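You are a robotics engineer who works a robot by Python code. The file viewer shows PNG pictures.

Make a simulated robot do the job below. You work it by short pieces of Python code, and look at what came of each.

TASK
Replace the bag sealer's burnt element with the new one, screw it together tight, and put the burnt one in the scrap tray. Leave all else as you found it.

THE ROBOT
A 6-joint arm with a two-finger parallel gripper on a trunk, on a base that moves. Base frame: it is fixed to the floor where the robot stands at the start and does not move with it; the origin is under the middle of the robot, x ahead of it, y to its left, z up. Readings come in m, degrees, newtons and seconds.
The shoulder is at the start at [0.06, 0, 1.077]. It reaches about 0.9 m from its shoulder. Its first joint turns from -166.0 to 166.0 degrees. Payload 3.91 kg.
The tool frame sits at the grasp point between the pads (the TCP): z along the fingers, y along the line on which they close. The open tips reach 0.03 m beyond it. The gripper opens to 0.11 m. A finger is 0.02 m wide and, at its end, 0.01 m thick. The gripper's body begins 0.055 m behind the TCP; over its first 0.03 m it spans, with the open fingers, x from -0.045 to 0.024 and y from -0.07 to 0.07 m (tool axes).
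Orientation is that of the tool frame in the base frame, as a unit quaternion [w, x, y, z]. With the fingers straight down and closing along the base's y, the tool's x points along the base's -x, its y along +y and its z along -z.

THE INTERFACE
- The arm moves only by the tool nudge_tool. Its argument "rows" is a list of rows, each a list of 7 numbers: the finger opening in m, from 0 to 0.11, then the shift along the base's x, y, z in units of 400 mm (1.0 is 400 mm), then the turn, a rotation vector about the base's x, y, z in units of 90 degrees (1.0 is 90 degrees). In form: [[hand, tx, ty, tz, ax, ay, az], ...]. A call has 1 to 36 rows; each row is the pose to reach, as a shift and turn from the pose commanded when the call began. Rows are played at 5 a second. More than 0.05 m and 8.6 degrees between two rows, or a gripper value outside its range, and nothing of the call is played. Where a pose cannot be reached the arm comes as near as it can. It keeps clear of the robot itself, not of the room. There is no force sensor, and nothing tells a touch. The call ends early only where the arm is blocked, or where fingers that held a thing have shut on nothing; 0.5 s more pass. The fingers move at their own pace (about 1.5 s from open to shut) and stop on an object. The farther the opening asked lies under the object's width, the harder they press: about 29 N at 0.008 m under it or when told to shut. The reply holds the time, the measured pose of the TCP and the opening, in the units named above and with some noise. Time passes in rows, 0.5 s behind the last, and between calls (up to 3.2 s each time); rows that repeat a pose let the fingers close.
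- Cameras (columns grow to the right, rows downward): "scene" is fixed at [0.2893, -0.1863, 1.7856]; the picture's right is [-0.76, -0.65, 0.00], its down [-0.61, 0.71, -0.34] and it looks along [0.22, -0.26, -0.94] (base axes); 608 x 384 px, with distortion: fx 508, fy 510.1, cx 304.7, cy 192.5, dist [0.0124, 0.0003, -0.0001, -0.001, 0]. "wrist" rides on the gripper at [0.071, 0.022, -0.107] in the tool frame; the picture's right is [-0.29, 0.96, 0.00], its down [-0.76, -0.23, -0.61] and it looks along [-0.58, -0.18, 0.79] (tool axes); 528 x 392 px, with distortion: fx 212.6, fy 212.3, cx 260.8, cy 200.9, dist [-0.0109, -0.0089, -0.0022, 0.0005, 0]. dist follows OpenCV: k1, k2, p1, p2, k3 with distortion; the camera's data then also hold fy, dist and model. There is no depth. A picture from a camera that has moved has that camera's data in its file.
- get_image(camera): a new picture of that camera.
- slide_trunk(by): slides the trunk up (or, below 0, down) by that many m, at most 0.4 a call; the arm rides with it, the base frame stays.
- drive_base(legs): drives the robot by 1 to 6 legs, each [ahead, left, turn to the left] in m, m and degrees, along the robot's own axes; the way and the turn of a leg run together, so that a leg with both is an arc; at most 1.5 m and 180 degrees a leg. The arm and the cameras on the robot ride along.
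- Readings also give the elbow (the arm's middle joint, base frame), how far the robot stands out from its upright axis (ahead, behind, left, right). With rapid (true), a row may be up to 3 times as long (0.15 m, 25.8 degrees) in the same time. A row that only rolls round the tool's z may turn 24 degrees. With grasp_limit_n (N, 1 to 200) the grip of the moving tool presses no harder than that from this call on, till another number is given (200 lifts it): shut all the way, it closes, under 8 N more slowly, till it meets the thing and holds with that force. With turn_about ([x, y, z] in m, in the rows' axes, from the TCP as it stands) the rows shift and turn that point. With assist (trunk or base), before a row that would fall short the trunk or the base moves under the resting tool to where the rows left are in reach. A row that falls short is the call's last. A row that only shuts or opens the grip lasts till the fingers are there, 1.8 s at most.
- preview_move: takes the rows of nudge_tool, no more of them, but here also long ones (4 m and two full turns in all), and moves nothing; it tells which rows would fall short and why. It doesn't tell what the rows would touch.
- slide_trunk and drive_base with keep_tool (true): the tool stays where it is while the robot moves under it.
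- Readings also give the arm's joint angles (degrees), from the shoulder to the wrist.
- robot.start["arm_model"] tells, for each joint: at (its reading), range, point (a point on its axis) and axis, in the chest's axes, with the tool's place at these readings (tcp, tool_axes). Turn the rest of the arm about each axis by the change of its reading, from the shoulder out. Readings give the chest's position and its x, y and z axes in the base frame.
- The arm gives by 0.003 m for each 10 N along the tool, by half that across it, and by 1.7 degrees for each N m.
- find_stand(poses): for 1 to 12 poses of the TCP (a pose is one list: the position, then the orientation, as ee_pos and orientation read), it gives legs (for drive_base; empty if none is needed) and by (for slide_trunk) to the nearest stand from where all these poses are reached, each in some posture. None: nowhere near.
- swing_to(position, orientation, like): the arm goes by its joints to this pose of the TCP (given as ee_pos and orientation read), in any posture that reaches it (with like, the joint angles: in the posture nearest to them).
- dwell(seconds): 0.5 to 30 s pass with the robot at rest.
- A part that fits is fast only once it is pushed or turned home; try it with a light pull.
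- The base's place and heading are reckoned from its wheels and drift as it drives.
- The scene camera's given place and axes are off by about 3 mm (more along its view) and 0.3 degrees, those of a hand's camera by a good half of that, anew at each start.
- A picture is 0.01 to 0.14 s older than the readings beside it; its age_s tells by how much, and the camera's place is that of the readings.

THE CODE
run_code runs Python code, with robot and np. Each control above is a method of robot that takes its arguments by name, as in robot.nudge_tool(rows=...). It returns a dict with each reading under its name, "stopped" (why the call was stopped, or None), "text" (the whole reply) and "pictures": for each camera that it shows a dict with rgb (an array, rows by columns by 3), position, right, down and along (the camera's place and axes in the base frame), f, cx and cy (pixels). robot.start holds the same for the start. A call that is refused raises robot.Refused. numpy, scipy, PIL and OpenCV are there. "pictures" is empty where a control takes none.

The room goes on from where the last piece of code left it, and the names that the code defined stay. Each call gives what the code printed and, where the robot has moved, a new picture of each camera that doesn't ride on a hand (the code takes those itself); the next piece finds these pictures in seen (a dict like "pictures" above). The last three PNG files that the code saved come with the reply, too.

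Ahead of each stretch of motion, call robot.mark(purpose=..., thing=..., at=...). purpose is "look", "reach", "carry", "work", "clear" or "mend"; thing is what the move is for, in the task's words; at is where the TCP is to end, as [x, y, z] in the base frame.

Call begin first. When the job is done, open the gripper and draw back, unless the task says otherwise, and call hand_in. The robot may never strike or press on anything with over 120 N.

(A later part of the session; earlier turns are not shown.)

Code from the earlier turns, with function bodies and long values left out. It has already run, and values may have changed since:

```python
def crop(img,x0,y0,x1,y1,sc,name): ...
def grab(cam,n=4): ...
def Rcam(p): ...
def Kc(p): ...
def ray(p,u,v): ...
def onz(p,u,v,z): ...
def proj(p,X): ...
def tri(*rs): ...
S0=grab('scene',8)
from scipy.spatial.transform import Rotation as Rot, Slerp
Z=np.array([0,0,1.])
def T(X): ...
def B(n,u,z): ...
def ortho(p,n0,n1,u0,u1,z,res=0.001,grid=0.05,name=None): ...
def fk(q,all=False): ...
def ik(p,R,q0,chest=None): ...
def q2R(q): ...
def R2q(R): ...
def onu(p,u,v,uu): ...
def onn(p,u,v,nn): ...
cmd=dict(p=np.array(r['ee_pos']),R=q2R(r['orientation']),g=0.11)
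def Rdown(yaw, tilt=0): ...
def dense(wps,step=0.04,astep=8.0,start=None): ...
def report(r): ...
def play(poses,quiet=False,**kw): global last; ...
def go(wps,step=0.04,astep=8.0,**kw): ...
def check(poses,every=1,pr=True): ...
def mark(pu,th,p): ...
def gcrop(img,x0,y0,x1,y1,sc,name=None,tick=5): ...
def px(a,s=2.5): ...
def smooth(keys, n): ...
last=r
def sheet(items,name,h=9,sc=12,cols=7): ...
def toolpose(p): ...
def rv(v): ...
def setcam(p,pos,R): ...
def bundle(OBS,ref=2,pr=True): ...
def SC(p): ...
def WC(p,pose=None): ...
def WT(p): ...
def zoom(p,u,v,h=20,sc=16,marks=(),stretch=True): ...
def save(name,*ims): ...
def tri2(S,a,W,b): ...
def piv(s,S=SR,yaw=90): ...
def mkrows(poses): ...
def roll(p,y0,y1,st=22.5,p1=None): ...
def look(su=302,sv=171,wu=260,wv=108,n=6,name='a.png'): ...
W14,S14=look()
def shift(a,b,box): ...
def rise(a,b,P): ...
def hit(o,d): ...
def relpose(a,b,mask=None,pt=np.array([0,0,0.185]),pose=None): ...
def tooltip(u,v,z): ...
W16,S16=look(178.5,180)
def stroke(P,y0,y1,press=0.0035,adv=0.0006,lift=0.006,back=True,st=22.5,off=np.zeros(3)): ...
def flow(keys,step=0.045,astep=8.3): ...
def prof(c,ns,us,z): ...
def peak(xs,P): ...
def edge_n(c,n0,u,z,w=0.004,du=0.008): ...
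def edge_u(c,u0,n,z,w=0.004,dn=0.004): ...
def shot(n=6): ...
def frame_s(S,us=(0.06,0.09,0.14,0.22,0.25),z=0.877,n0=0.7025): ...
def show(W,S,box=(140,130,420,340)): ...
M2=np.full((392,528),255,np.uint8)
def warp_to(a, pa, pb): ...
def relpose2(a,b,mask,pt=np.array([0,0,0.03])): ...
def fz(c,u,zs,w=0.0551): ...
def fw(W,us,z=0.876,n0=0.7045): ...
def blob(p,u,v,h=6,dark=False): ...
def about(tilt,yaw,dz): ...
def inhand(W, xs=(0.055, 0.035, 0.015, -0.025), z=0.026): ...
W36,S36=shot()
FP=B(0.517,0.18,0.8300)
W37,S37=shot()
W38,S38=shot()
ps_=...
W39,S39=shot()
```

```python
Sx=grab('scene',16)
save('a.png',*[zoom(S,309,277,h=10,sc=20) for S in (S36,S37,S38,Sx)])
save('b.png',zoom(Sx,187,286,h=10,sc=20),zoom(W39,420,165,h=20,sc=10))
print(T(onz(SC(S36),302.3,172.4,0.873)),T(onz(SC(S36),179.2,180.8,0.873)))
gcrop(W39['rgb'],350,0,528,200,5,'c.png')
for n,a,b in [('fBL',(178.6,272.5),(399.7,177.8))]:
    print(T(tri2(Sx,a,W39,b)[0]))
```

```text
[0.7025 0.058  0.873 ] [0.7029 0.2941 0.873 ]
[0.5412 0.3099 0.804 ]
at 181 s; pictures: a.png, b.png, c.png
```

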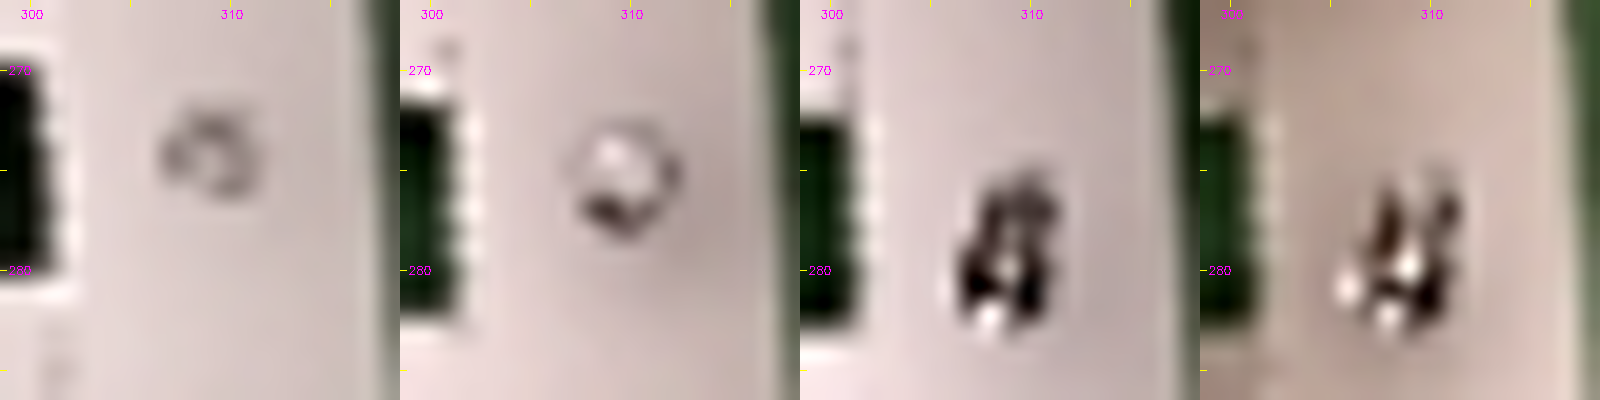

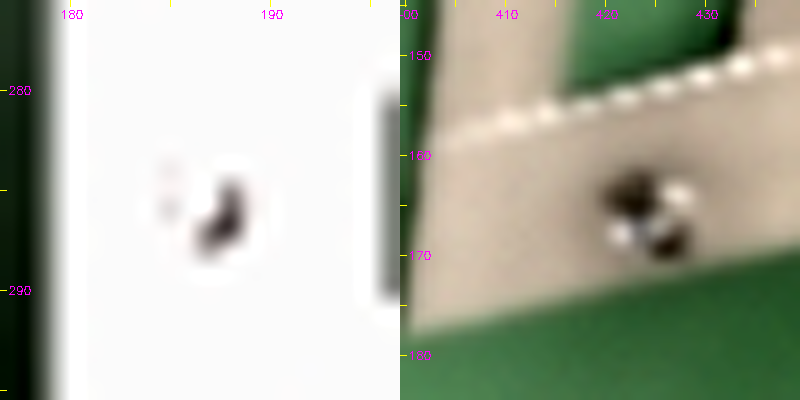

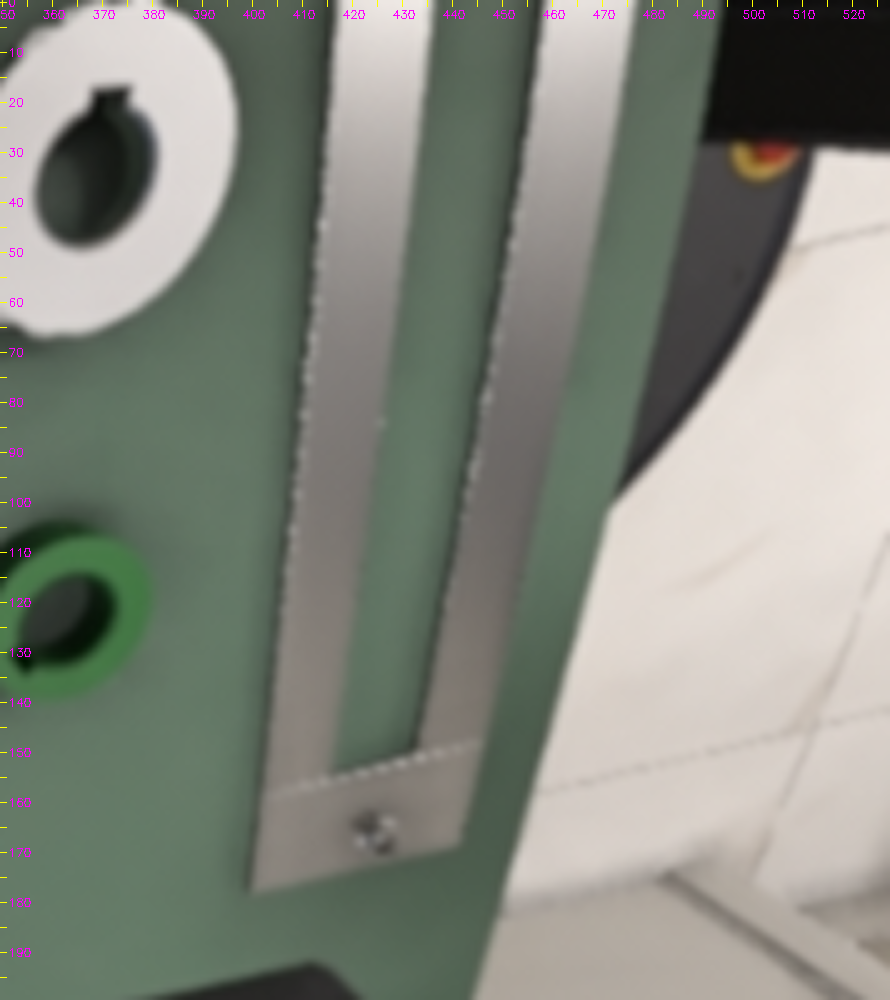

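```python
def bar(c,us,z,w,n0,ww=0.0025): 
    out=[]
    for u in us:
        a,b=edge_n(c,n0-w/2,u,z,w=ww),edge_n(c,n0+w/2,u,z,w=ww); out.append((round(b-a,4),round((a+b)/2,4)))
    return out
c=WC(W39,W39['cmd'])
print('jaw',bar(c,(0.09,0.12,0.15,0.175),0.873,0.0405,0.7036,0.0012))
print('flange',bar(c,(0.09,0.12,0.15,0.175),0.8735,0.036,0.7036,0.0012))
print('hump',bar(c,(0.09,0.12,0.15,0.175,0.22),0.8795,0.0205,0.7036,0.0015))
cs=SC(S36); print(edge_u(cs,0.076,0.7025,0.877),edge_u(cs,0.276,0.7025,0.877),bar(cs,(0.052,0.3),0.873,0.04,0.7025))
ortho(c,0.665,0.745,0.06,0.26,0.876,res=0.00014,grid=0.01,name='a.png')
```

```text
jaw [(0.0399, 0.7029), (0.0397, 0.7031), (0.0394, 0.7033), (0.0394, 0.7034)]
flange [(0.037, 0.7034), (0.0366, 0.7036), (0.0362, 0.7039), (0.0361, 0.7042)]
hump [(0.022, 0.7033), (0.0219, 0.7036), (0.0196, 0.703), (0.0192, 0.7033), (0.0191, 0.7038)]
0.0766 0.2774 [(0.0381, 0.7023), (0.0383, 0.7027)]
at 181 s; pictures: a.png
```

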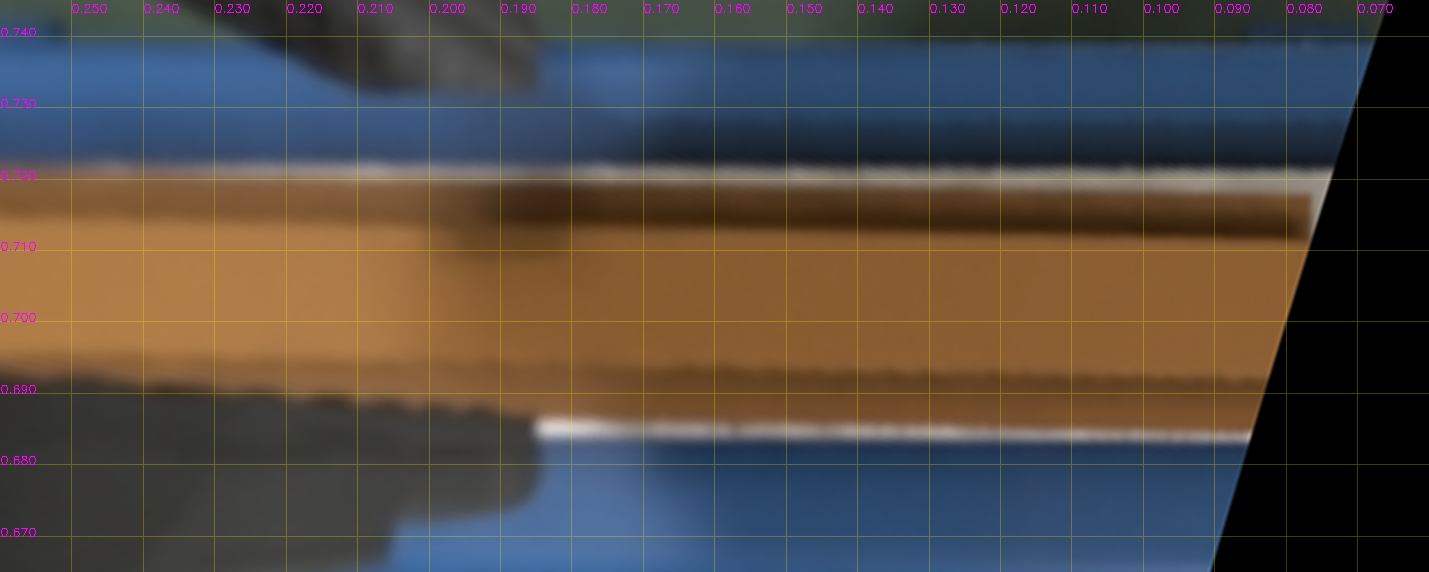

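```python
CV=dict(p=B(0.7040,0.1768,0.9050),R=Rdown(269.8))
r=go([(CV['p']+0.01*Z,CV['R'],0.031,0.015),(CV['p'],None,0.03,0.005),(None,None,0.0)],grasp_limit_n=15)
W40,S40=shot()
mark('carry','cover strip',CV['p']+0.025*Z)
r=go([(CV['p']+0.009*Z,None,None,0.003),(CV['p']+0.025*Z,None,None,0.008)])
W41,S41=shot(); gcrop(S41['rgb'],130,130,370,230,5,'c.png')
save('a.png',gcrop(W40['rgb'],130,0,340,240,3.5,tick=10),gcrop(W41['rgb'],130,0,340,240,3.5,tick=10))
```

```text
t 183.5 cmd [0.704  0.1768 0.905 ] err mm [ 0.6  0.8 -0.1] deg [-0.11  0.04  0.05] g 0.0184 q [63.5, 46.4, 0.0, 83.5, -0.3, 50.2, -108.0] stop None
t 184.8 cmd [0.704  0.1768 0.93  ] err mm [-0.8  1.  -0.2] deg [-0.17  0.19  0.05] g 0.0183 q [63.5, 43.8, 0.0, 82.9, -0.3, 53.3, -107.9] stop None
at 185 s; pictures: scene, c.png, a.png
```

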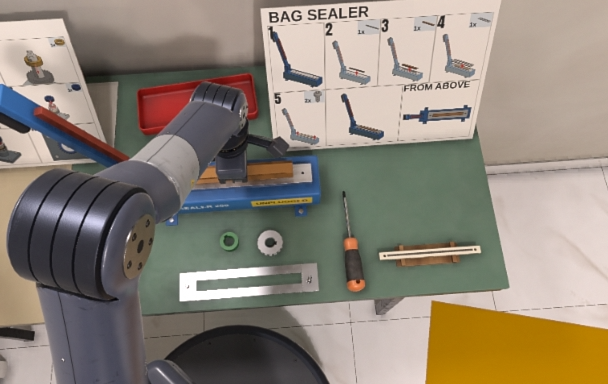

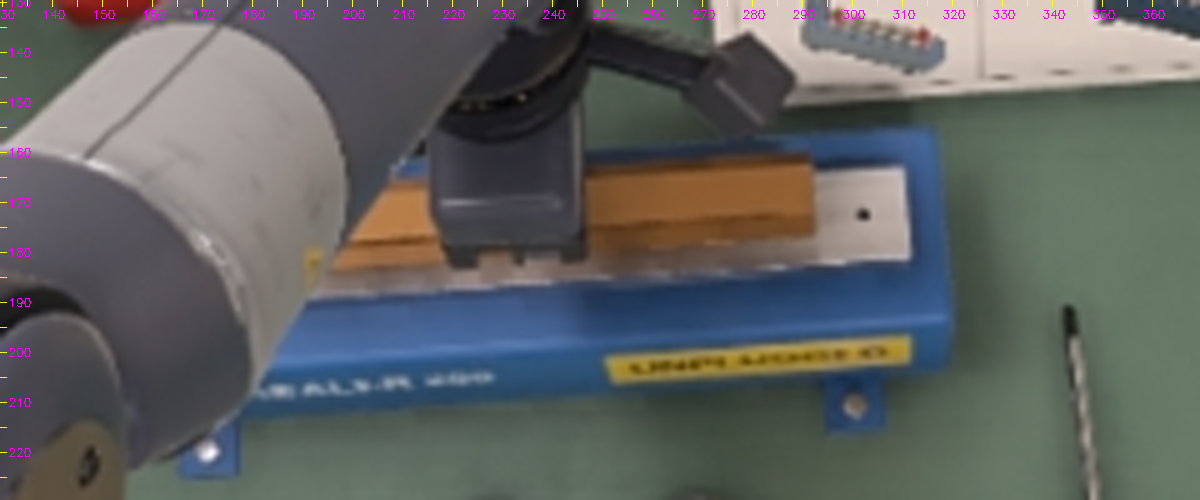

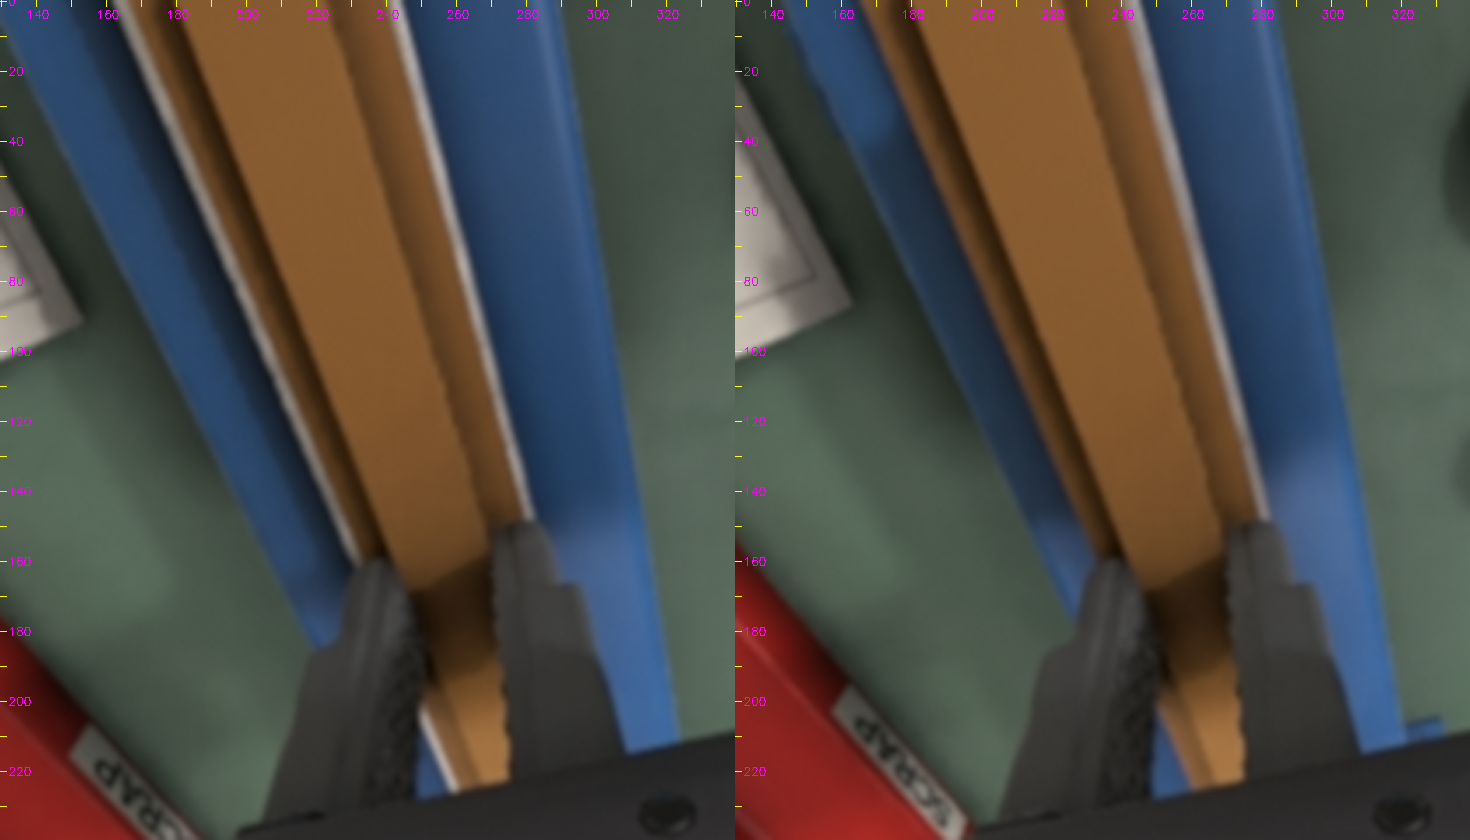

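```python
def fkerr(r=None):
    r=r or last; p,R=fk(r['joint angles']); Rc=rv([0,0,-0.0026])
    return np.round(T(Rc@p+[0.3477,0.0556,1.0769]-cmd['p'])*1e3,1),np.round(np.degrees(T(Rot.from_matrix(Rc@R@cmd['R'].T).as_rotvec())),2),r['trunk travel left (down, up)']
CP=B(0.578,0.41,0.8295)
ps_=flow([(0.704,0.1768,0.93,269.8,0),(0.63,0.21,0.93,269.8,0),(0.582,0.36,0.885,269.8,0),(0.578,0.41,0.842,269.8,0)],step=0.028)
mark('carry','cover strip',CP)
r=play(ps_+dense([(CP,None,None,0.003)],start=ps_[-1])); print(fkerr())
W42,S42=shot()
save('a.png',gcrop(W41['rgb'],130,0,340,240,3.5,tick=10),gcrop(W42['rgb'],130,0,340,240,3.5,tick=10))
gcrop(S42['rgb'],150,140,340,220,8,'c.png')
```

```text
t 188.4 cmd [0.578  0.41   0.8295] err mm [-0.9  0.7  1.3] deg [-0.17  0.19  0.05] g 0.0183 q [31.3, 44.7, 0.0, 111.7, -0.3, 23.8, -75.7] stop None
(array([0.5, 0.2, 2.6]), array([-0.18,  0.15,  0.01]), [-0.517, 0.073])
at 188 s; pictures: scene, a.png, c.png
```

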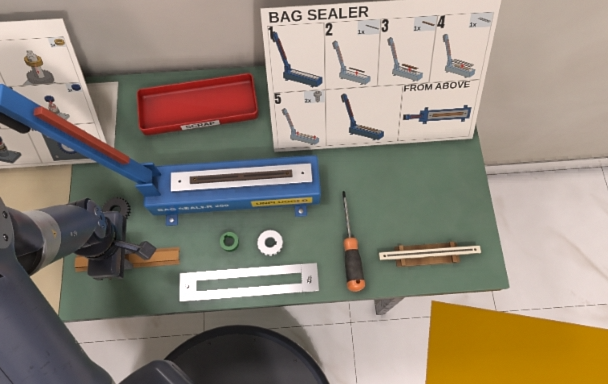

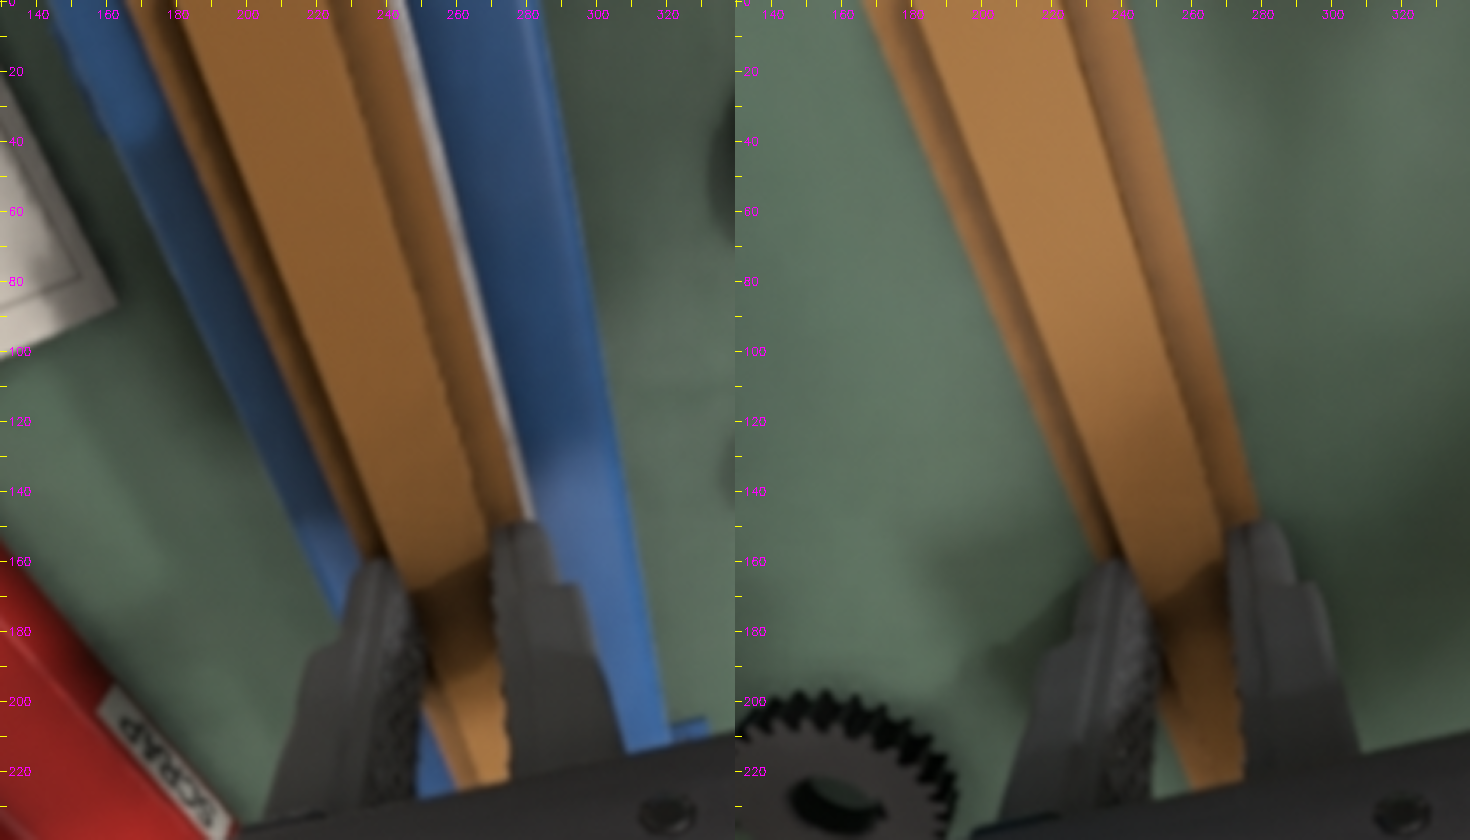

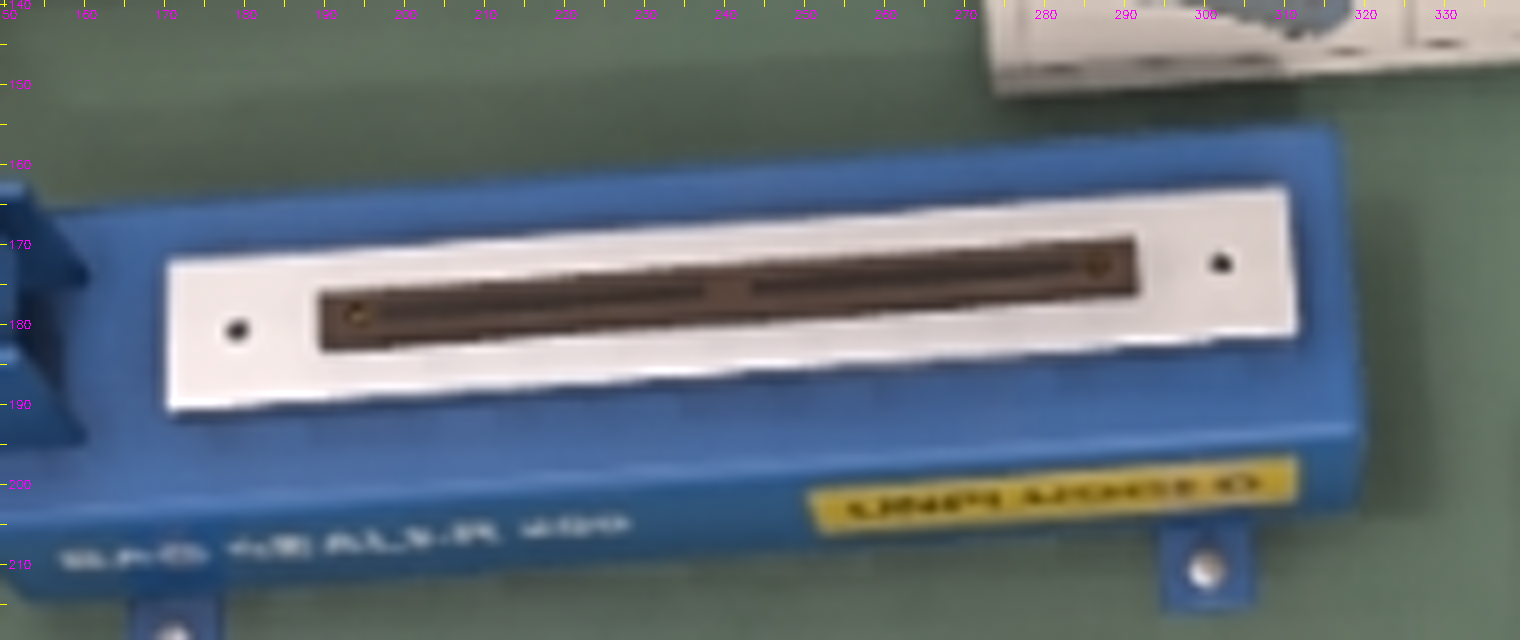

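```python
mark('clear','cover strip',CP+0.02*Z)
r=play([(CP+0.001*Z,cmd['R'],0.0),(CP+0.001*Z,cmd['R'],0.03)])
ps_=flow([(0.578,0.41,0.8305,269.8,0,0.03),(0.578,0.408,0.85,269.8,0,0.03),(0.60,0.28,0.945,269.8,0,0.03),(0.66,0.19,0.965,269.8,0,0.03),(0.704,0.1768,0.965,269.8,0,0.03)],step=0.035)
mark('reach','burnt element',B(0.704,0.1768,0.904))
r=play(ps_); print(fkerr())
W43,S43=shot(10); show(W43,S43,(60,130,370,320))
ortho(WC(W43,W43['cmd']),0.665,0.745,0.06,0.29,0.877,res=0.00015,grid=0.01,name='b.png')
```

```text
t 189.1 cmd [0.578  0.41   0.8305] err mm [-1.2  0.4  1.1] deg [-0.06  0.15  0.05] g 0.0301 q [31.4, 44.6, 0.0, 111.9, -0.2, 23.5, -75.8] stop None
t 191.6 cmd [0.704  0.1768 0.965 ] err mm [-1.7 -0.9  0.6] deg [0.03 0.36 0.05] g 0.03 q [63.7, 40.4, 0.0, 81.4, -0.1, 58.4, -108.3] stop None
(array([ 0.2, -1.4,  1.4]), array([-0.04,  0.2 , -0.01]), [-0.517, 0.073])
at 192 s; pictures: scene, a.png, c.png, b.png
```

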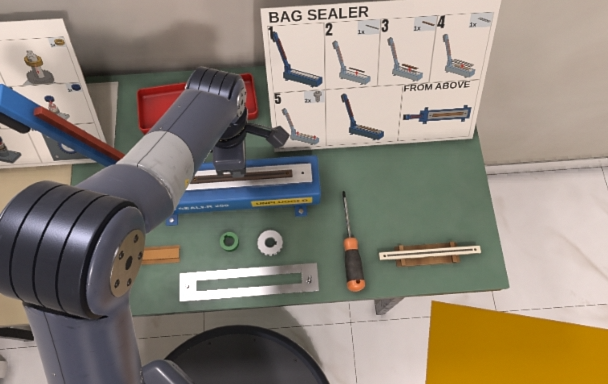

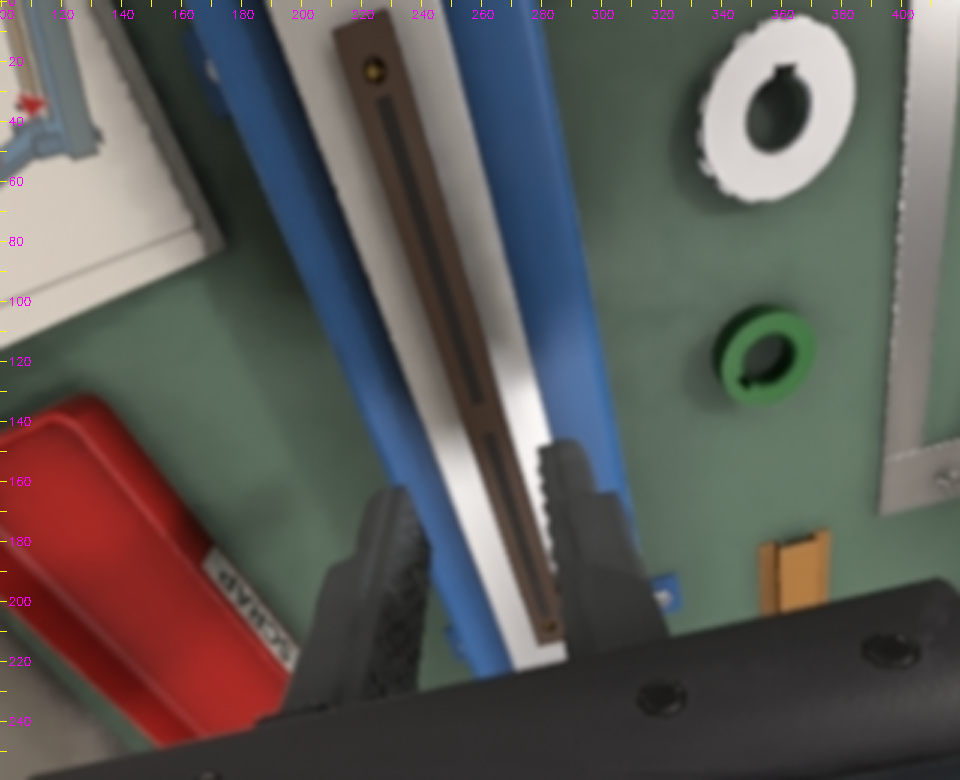

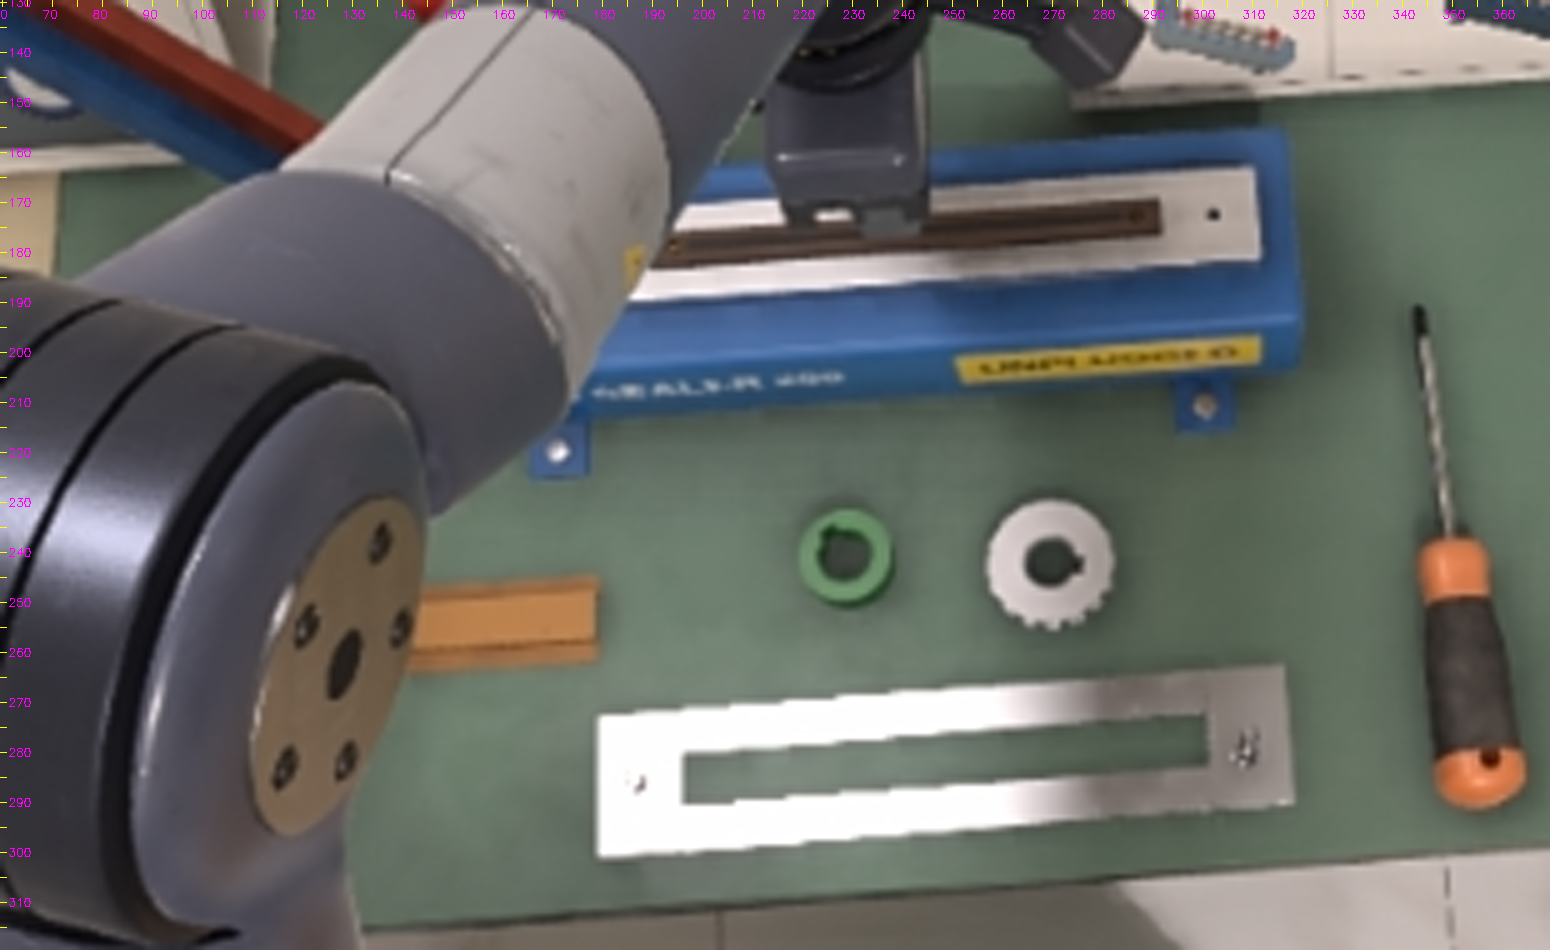

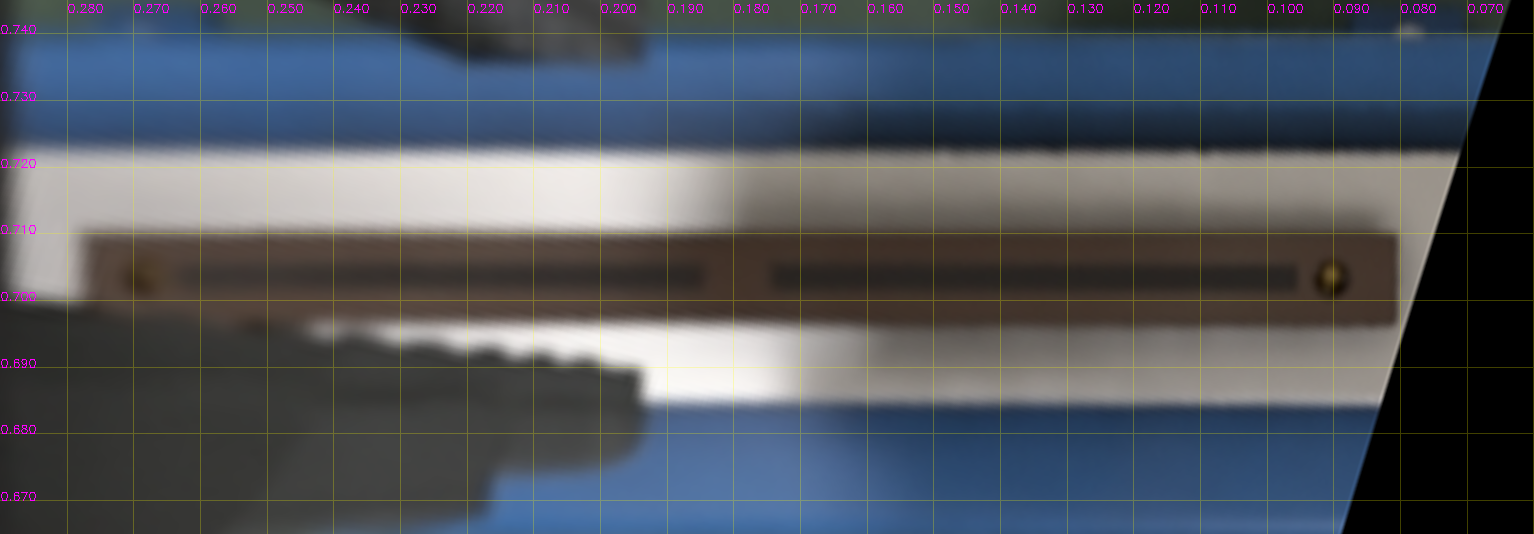

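```python
EL=dict(p=B(0.7040,0.1645,0.9042),R=Rdown(269.8))
mark('reach','burnt element',EL['p'])
r=go([(EL['p']+0.015*Z,EL['R'],0.027,0.02),(EL['p'],None,0.025,0.005),(None,None,0.0)],grasp_limit_n=22); print(fkerr())
W44,S44=shot(8)
mark('carry','burnt element',EL['p']+0.014*Z)
r=go([(EL['p']+0.014*Z,None,None,0.002)]); print(fkerr())
W45,S45=shot(8); gcrop(S45['rgb'],130,130,370,230,5,'c.png')
save('a.png',gcrop(W44['rgb'],130,0,340,240,3.5,tick=10),gcrop(W45['rgb'],130,0,340,240,3.5,tick=10))
```

```text
t 194.2 cmd [0.704  0.1645 0.9042] err mm [-0.8  0.3  0. ] deg [-0.04 -0.11  0.05] g 0.0133 q [65.0, 47.0, 0.0, 82.5, 0.0, 50.4, -109.7] stop None
(array([ 0.6, -0.6,  1.4]), array([-0.05, -0.11,  0.04]), [-0.517, 0.073])
t 195.9 cmd [0.704  0.1645 0.9182] err mm [-0.7 -0.5 -1.5] deg [ 0.06 -0.15  0.05] g 0.0133 q [65.0, 45.5, 0.0, 82.3, 0.1, 52.2, -109.7] stop None
(array([ 0.1, -0.1,  1. ]), array([ 0.05, -0.04, -0.02]), [-0.517, 0.073])
at 196 s; pictures: scene, c.png, a.png
```

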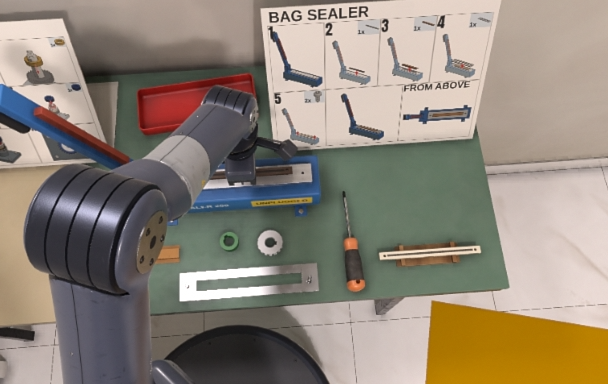

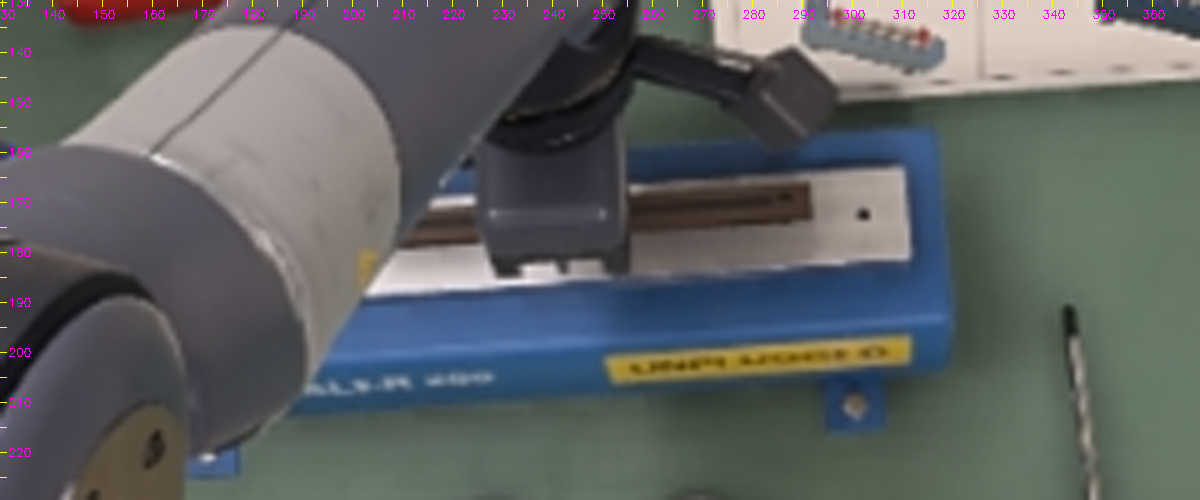

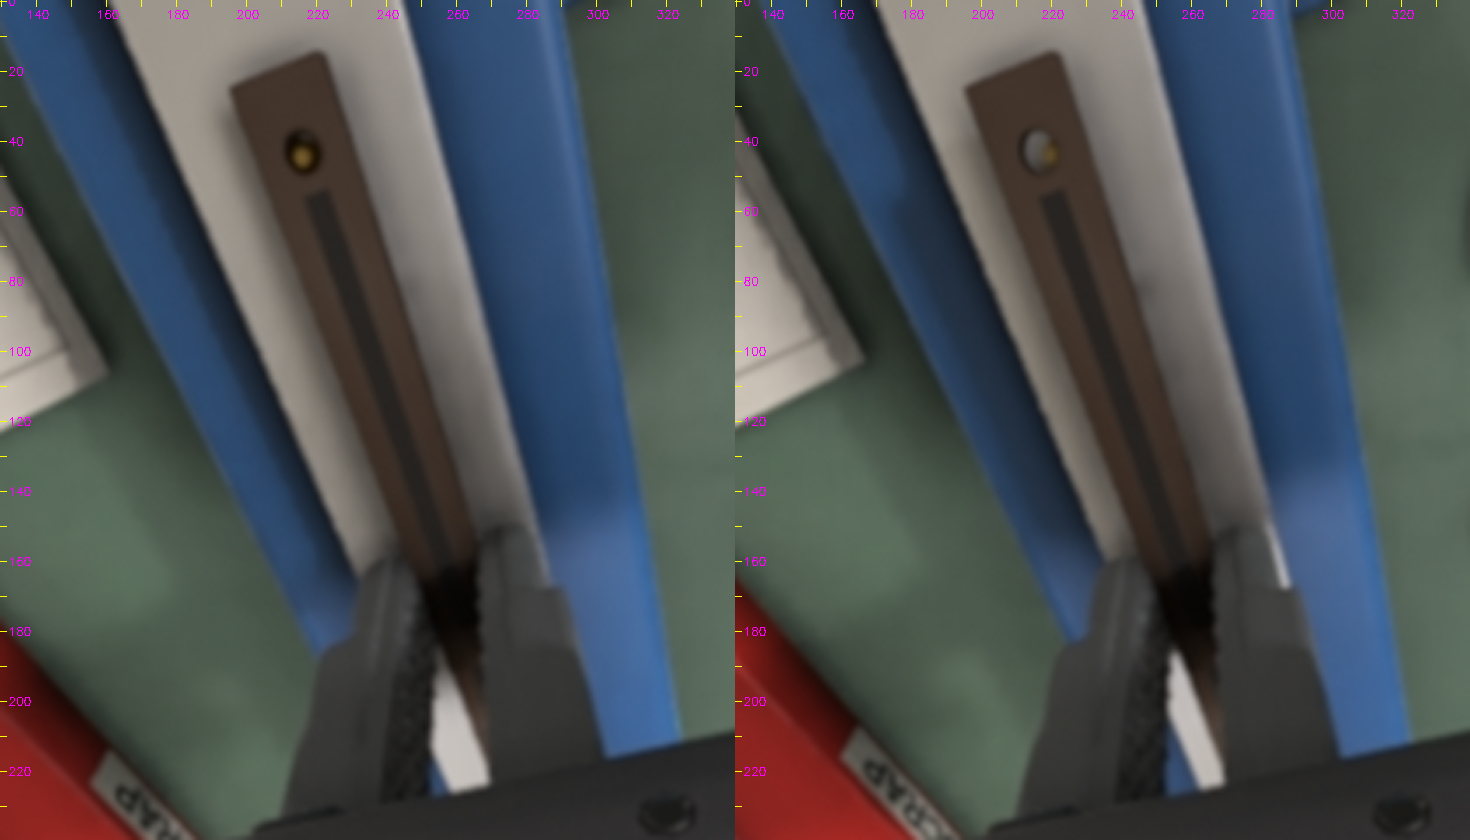

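```python
for n,a,b in [('FR',(257,111.5),(400,114)),('BR',(252,74),(462,68))]:
    X,e=tri2(S0,a,W16,b); print(n,T(X),e)
save('a.png',ortho(SC(S0),0.8,1.02,0.1,0.44,0.825,res=0.0005,grid=0.02),ortho(WC(W14),0.8,1.02,0.1,0.44,0.825,res=0.0005,grid=0.02))
ps_=flow([(0.704,0.1645,0.9182,269.8,0),(0.735,0.205,0.935,270,0),(0.81,0.25,0.93,273,0),(0.895,0.257,0.90,275.5,0),(0.905,0.257,0.87,275.5,0)],step=0.03)
check(ps_,2)
```

```text
FR [0.8677 0.1425 0.8256] [0.0007, 0.0007]
BR [0.9655 0.1503 0.8174] [0.0008, 0.0008]
0 [  62.   45.    0.   80.    0.   54. -107.] 0.0 elb [0.474 0.261 1.355] wr [0.719 0.187 1.135]
2 [  56.   49.    0.   72.    0.   59. -102.] 0.0 elb [0.496 0.28  1.339] wr [0.762 0.227 1.139]
4 [  53.   56.    0.   60.    0.   64. -101.] 0.0 elb [0.528 0.291 1.306] wr [0.815 0.251 1.134]
6 [  52.   66.    0.   42.    0.   72. -102.] 0.0 elb [0.564 0.292 1.252] wr [0.872 0.256 1.12 ]
8 [  51.   76.    0.   29.    0.   75. -102.] 0.0 elb [0.591 0.292 1.192] wr [0.905 0.257 1.075]
at 196 s; pictures: a.png
```

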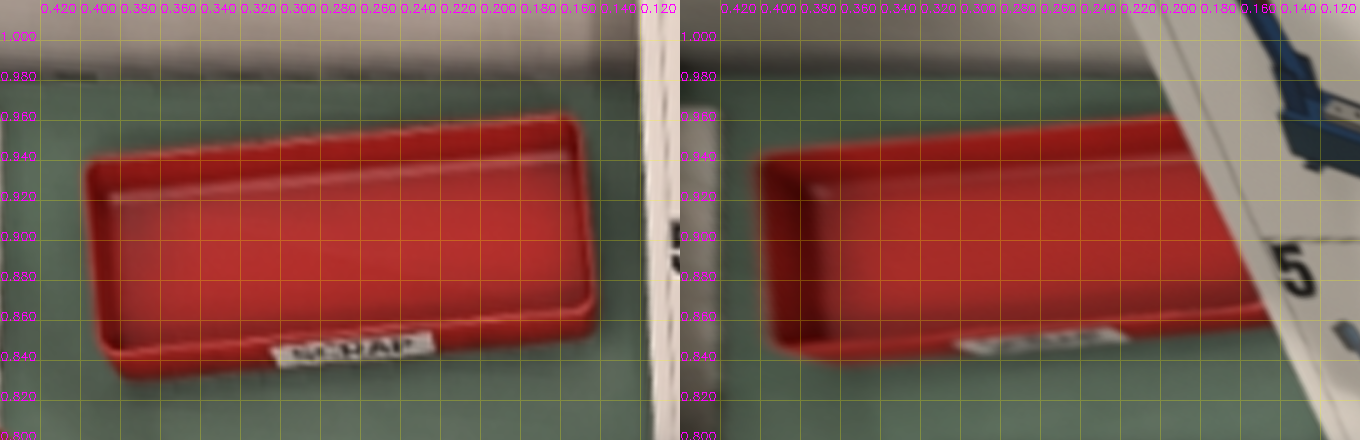

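```python
TP=B(0.902,0.258,0.8345)
ps_=flow([(0.704,0.1645,0.9182,269.8,0),(0.735,0.20,0.935,270,0),(0.81,0.248,0.93,273,0),(0.892,0.258,0.895,275.3,0),(0.902,0.258,0.86,275.3,0),(0.902,0.258,0.845,275.3,0)],step=0.028)
mark('carry','burnt element',TP)
r=play(ps_+dense([(TP,None,None,0.004)],start=ps_[-1])); print(fkerr())
W46,S46=shot(4); show(W46,S46,(100,50,370,230))
```

```text
t 199.1 cmd [0.902  0.258  0.8345] err mm [-0.2  0.6  0. ] deg [ 0.    0.   -0.21] g 0.0133 q [51.3, 78.5, 0.0, 30.6, 0.0, 70.8, -101.3] stop None
(array([0.2, 0.4, 1.5]), array([-0.03, -0.12, -0.16]), [-0.517, 0.073])
at 199 s; pictures: scene, a.png, c.png
```

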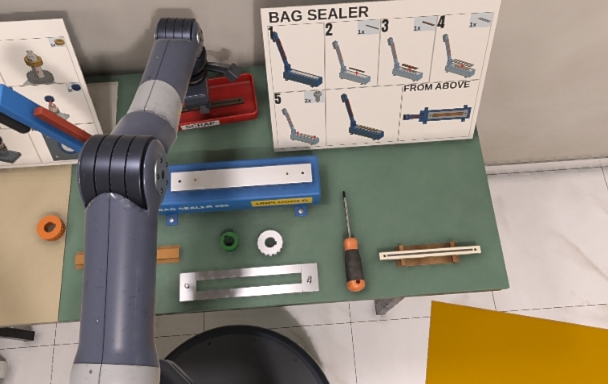

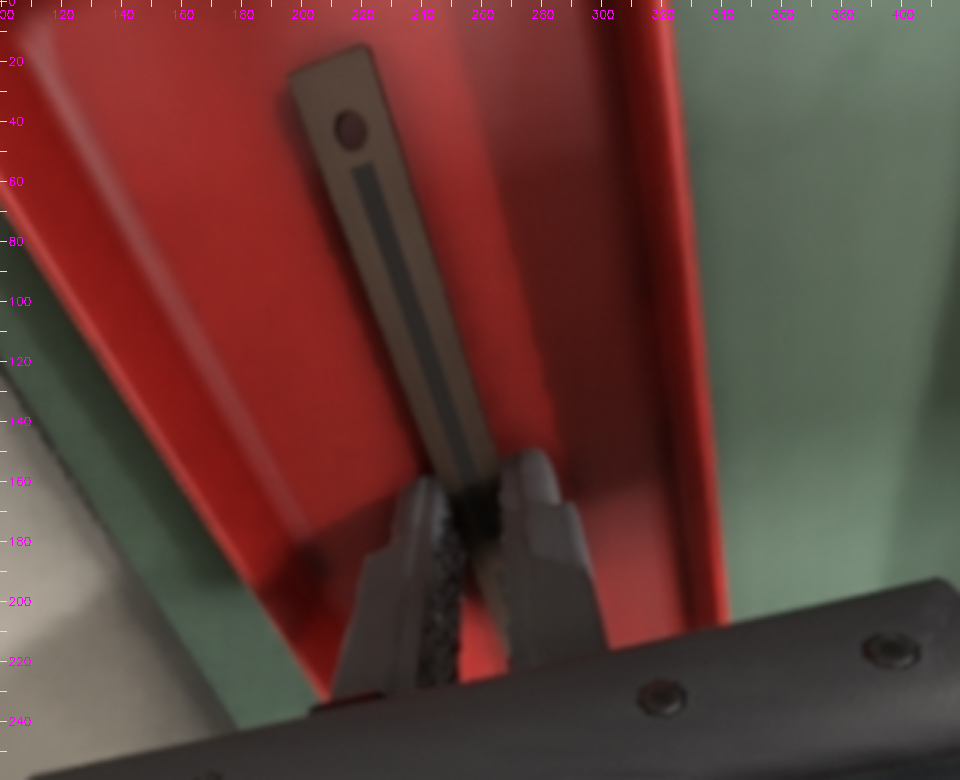

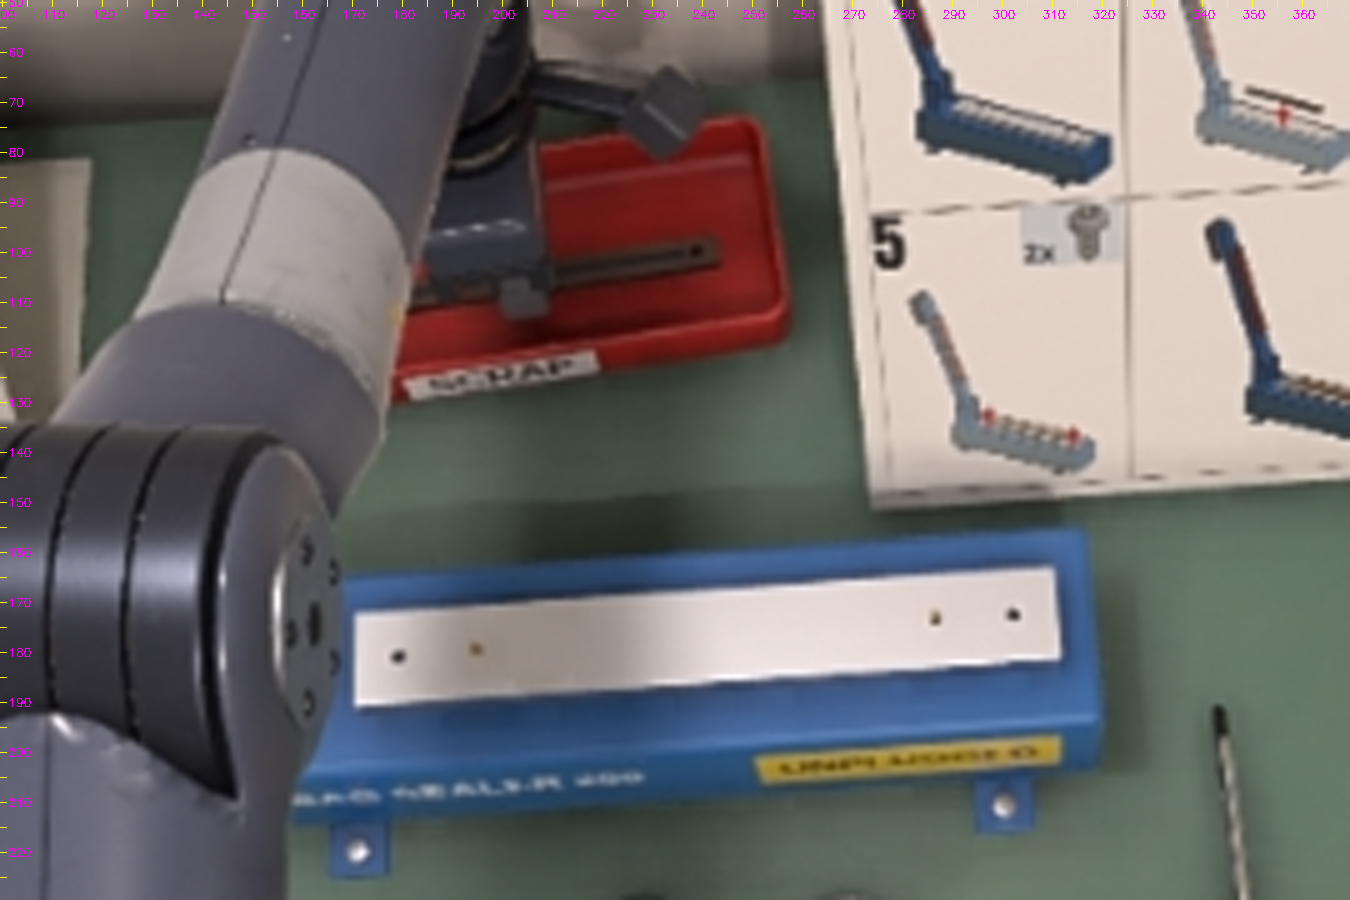

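```python
mark('clear','burnt element',TP+0.03*Z)
r=play([(TP-0.001*Z,cmd['R'],0.0),(TP-0.001*Z,cmd['R'],0.028)])
NE=B(0.543,-0.190,0.842)
ps_=flow([(0.902,0.258,0.8335,275.3,0,0.028),(0.90,0.258,0.87,275.3,0,0.028),(0.80,0.25,0.945,273,0,0.028),(0.66,0.15,0.95,270,0,0.028),(0.56,-0.10,0.92,270,0,0.028),(0.543,-0.19,0.868,270,0,0.028)],step=0.042)
check(ps_,6)
mark('reach','new element',NE)
r=play(ps_); print(fkerr())
W47,S47=shot(8); show(W47,S47,(130,60,430,300))
ortho(WC(W47,W47['cmd']),0.51,0.58,-0.29,-0.07,0.816,res=0.00015,grid=0.01,name='b.png')
```

```text
t 199.8 cmd [0.902  0.258  0.8335] err mm [-0.5  0.6  0.8] deg [-0.11  0.04  0.05] g 0.0281 q [51.3, 78.6, 0.0, 30.5, 0.0, 70.8, -101.6] stop None
0 [  51.   75.    0.   32.    0.   73. -102.] 0.0 elb [0.588 0.292 1.203] wr [0.899 0.258 1.079]
6 [  62.   41.    0.   84.    0.   55. -107.] 0.0 elb [0.455 0.268 1.371] wr [0.703 0.195 1.154]
12 [  90.   43.    0.   83.    0.   54. -135.] 0.0 elb [0.407 0.169 1.364] wr [ 0.585 -0.011  1.141]
17 [ 105.   65.    0.   54.    0.   62. -150.] 0.0 elb [0.404 0.055 1.259] wr [ 0.543 -0.19   1.073]
t 204.5 cmd [ 0.543 -0.19   0.868] err mm [1.  1.8 1.3] deg [0.09 0.21 0.21] g 0.0281 q [105.2, 64.5, 0.0, 54.0, -0.2, 61.6, -150.0] stop None
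(array([1.3, 2.1, 1.5]), array([-0.02,  0.19,  0.04]), [-0.517, 0.073])
at 205 s; pictures: scene, a.png, c.png, b.png
```

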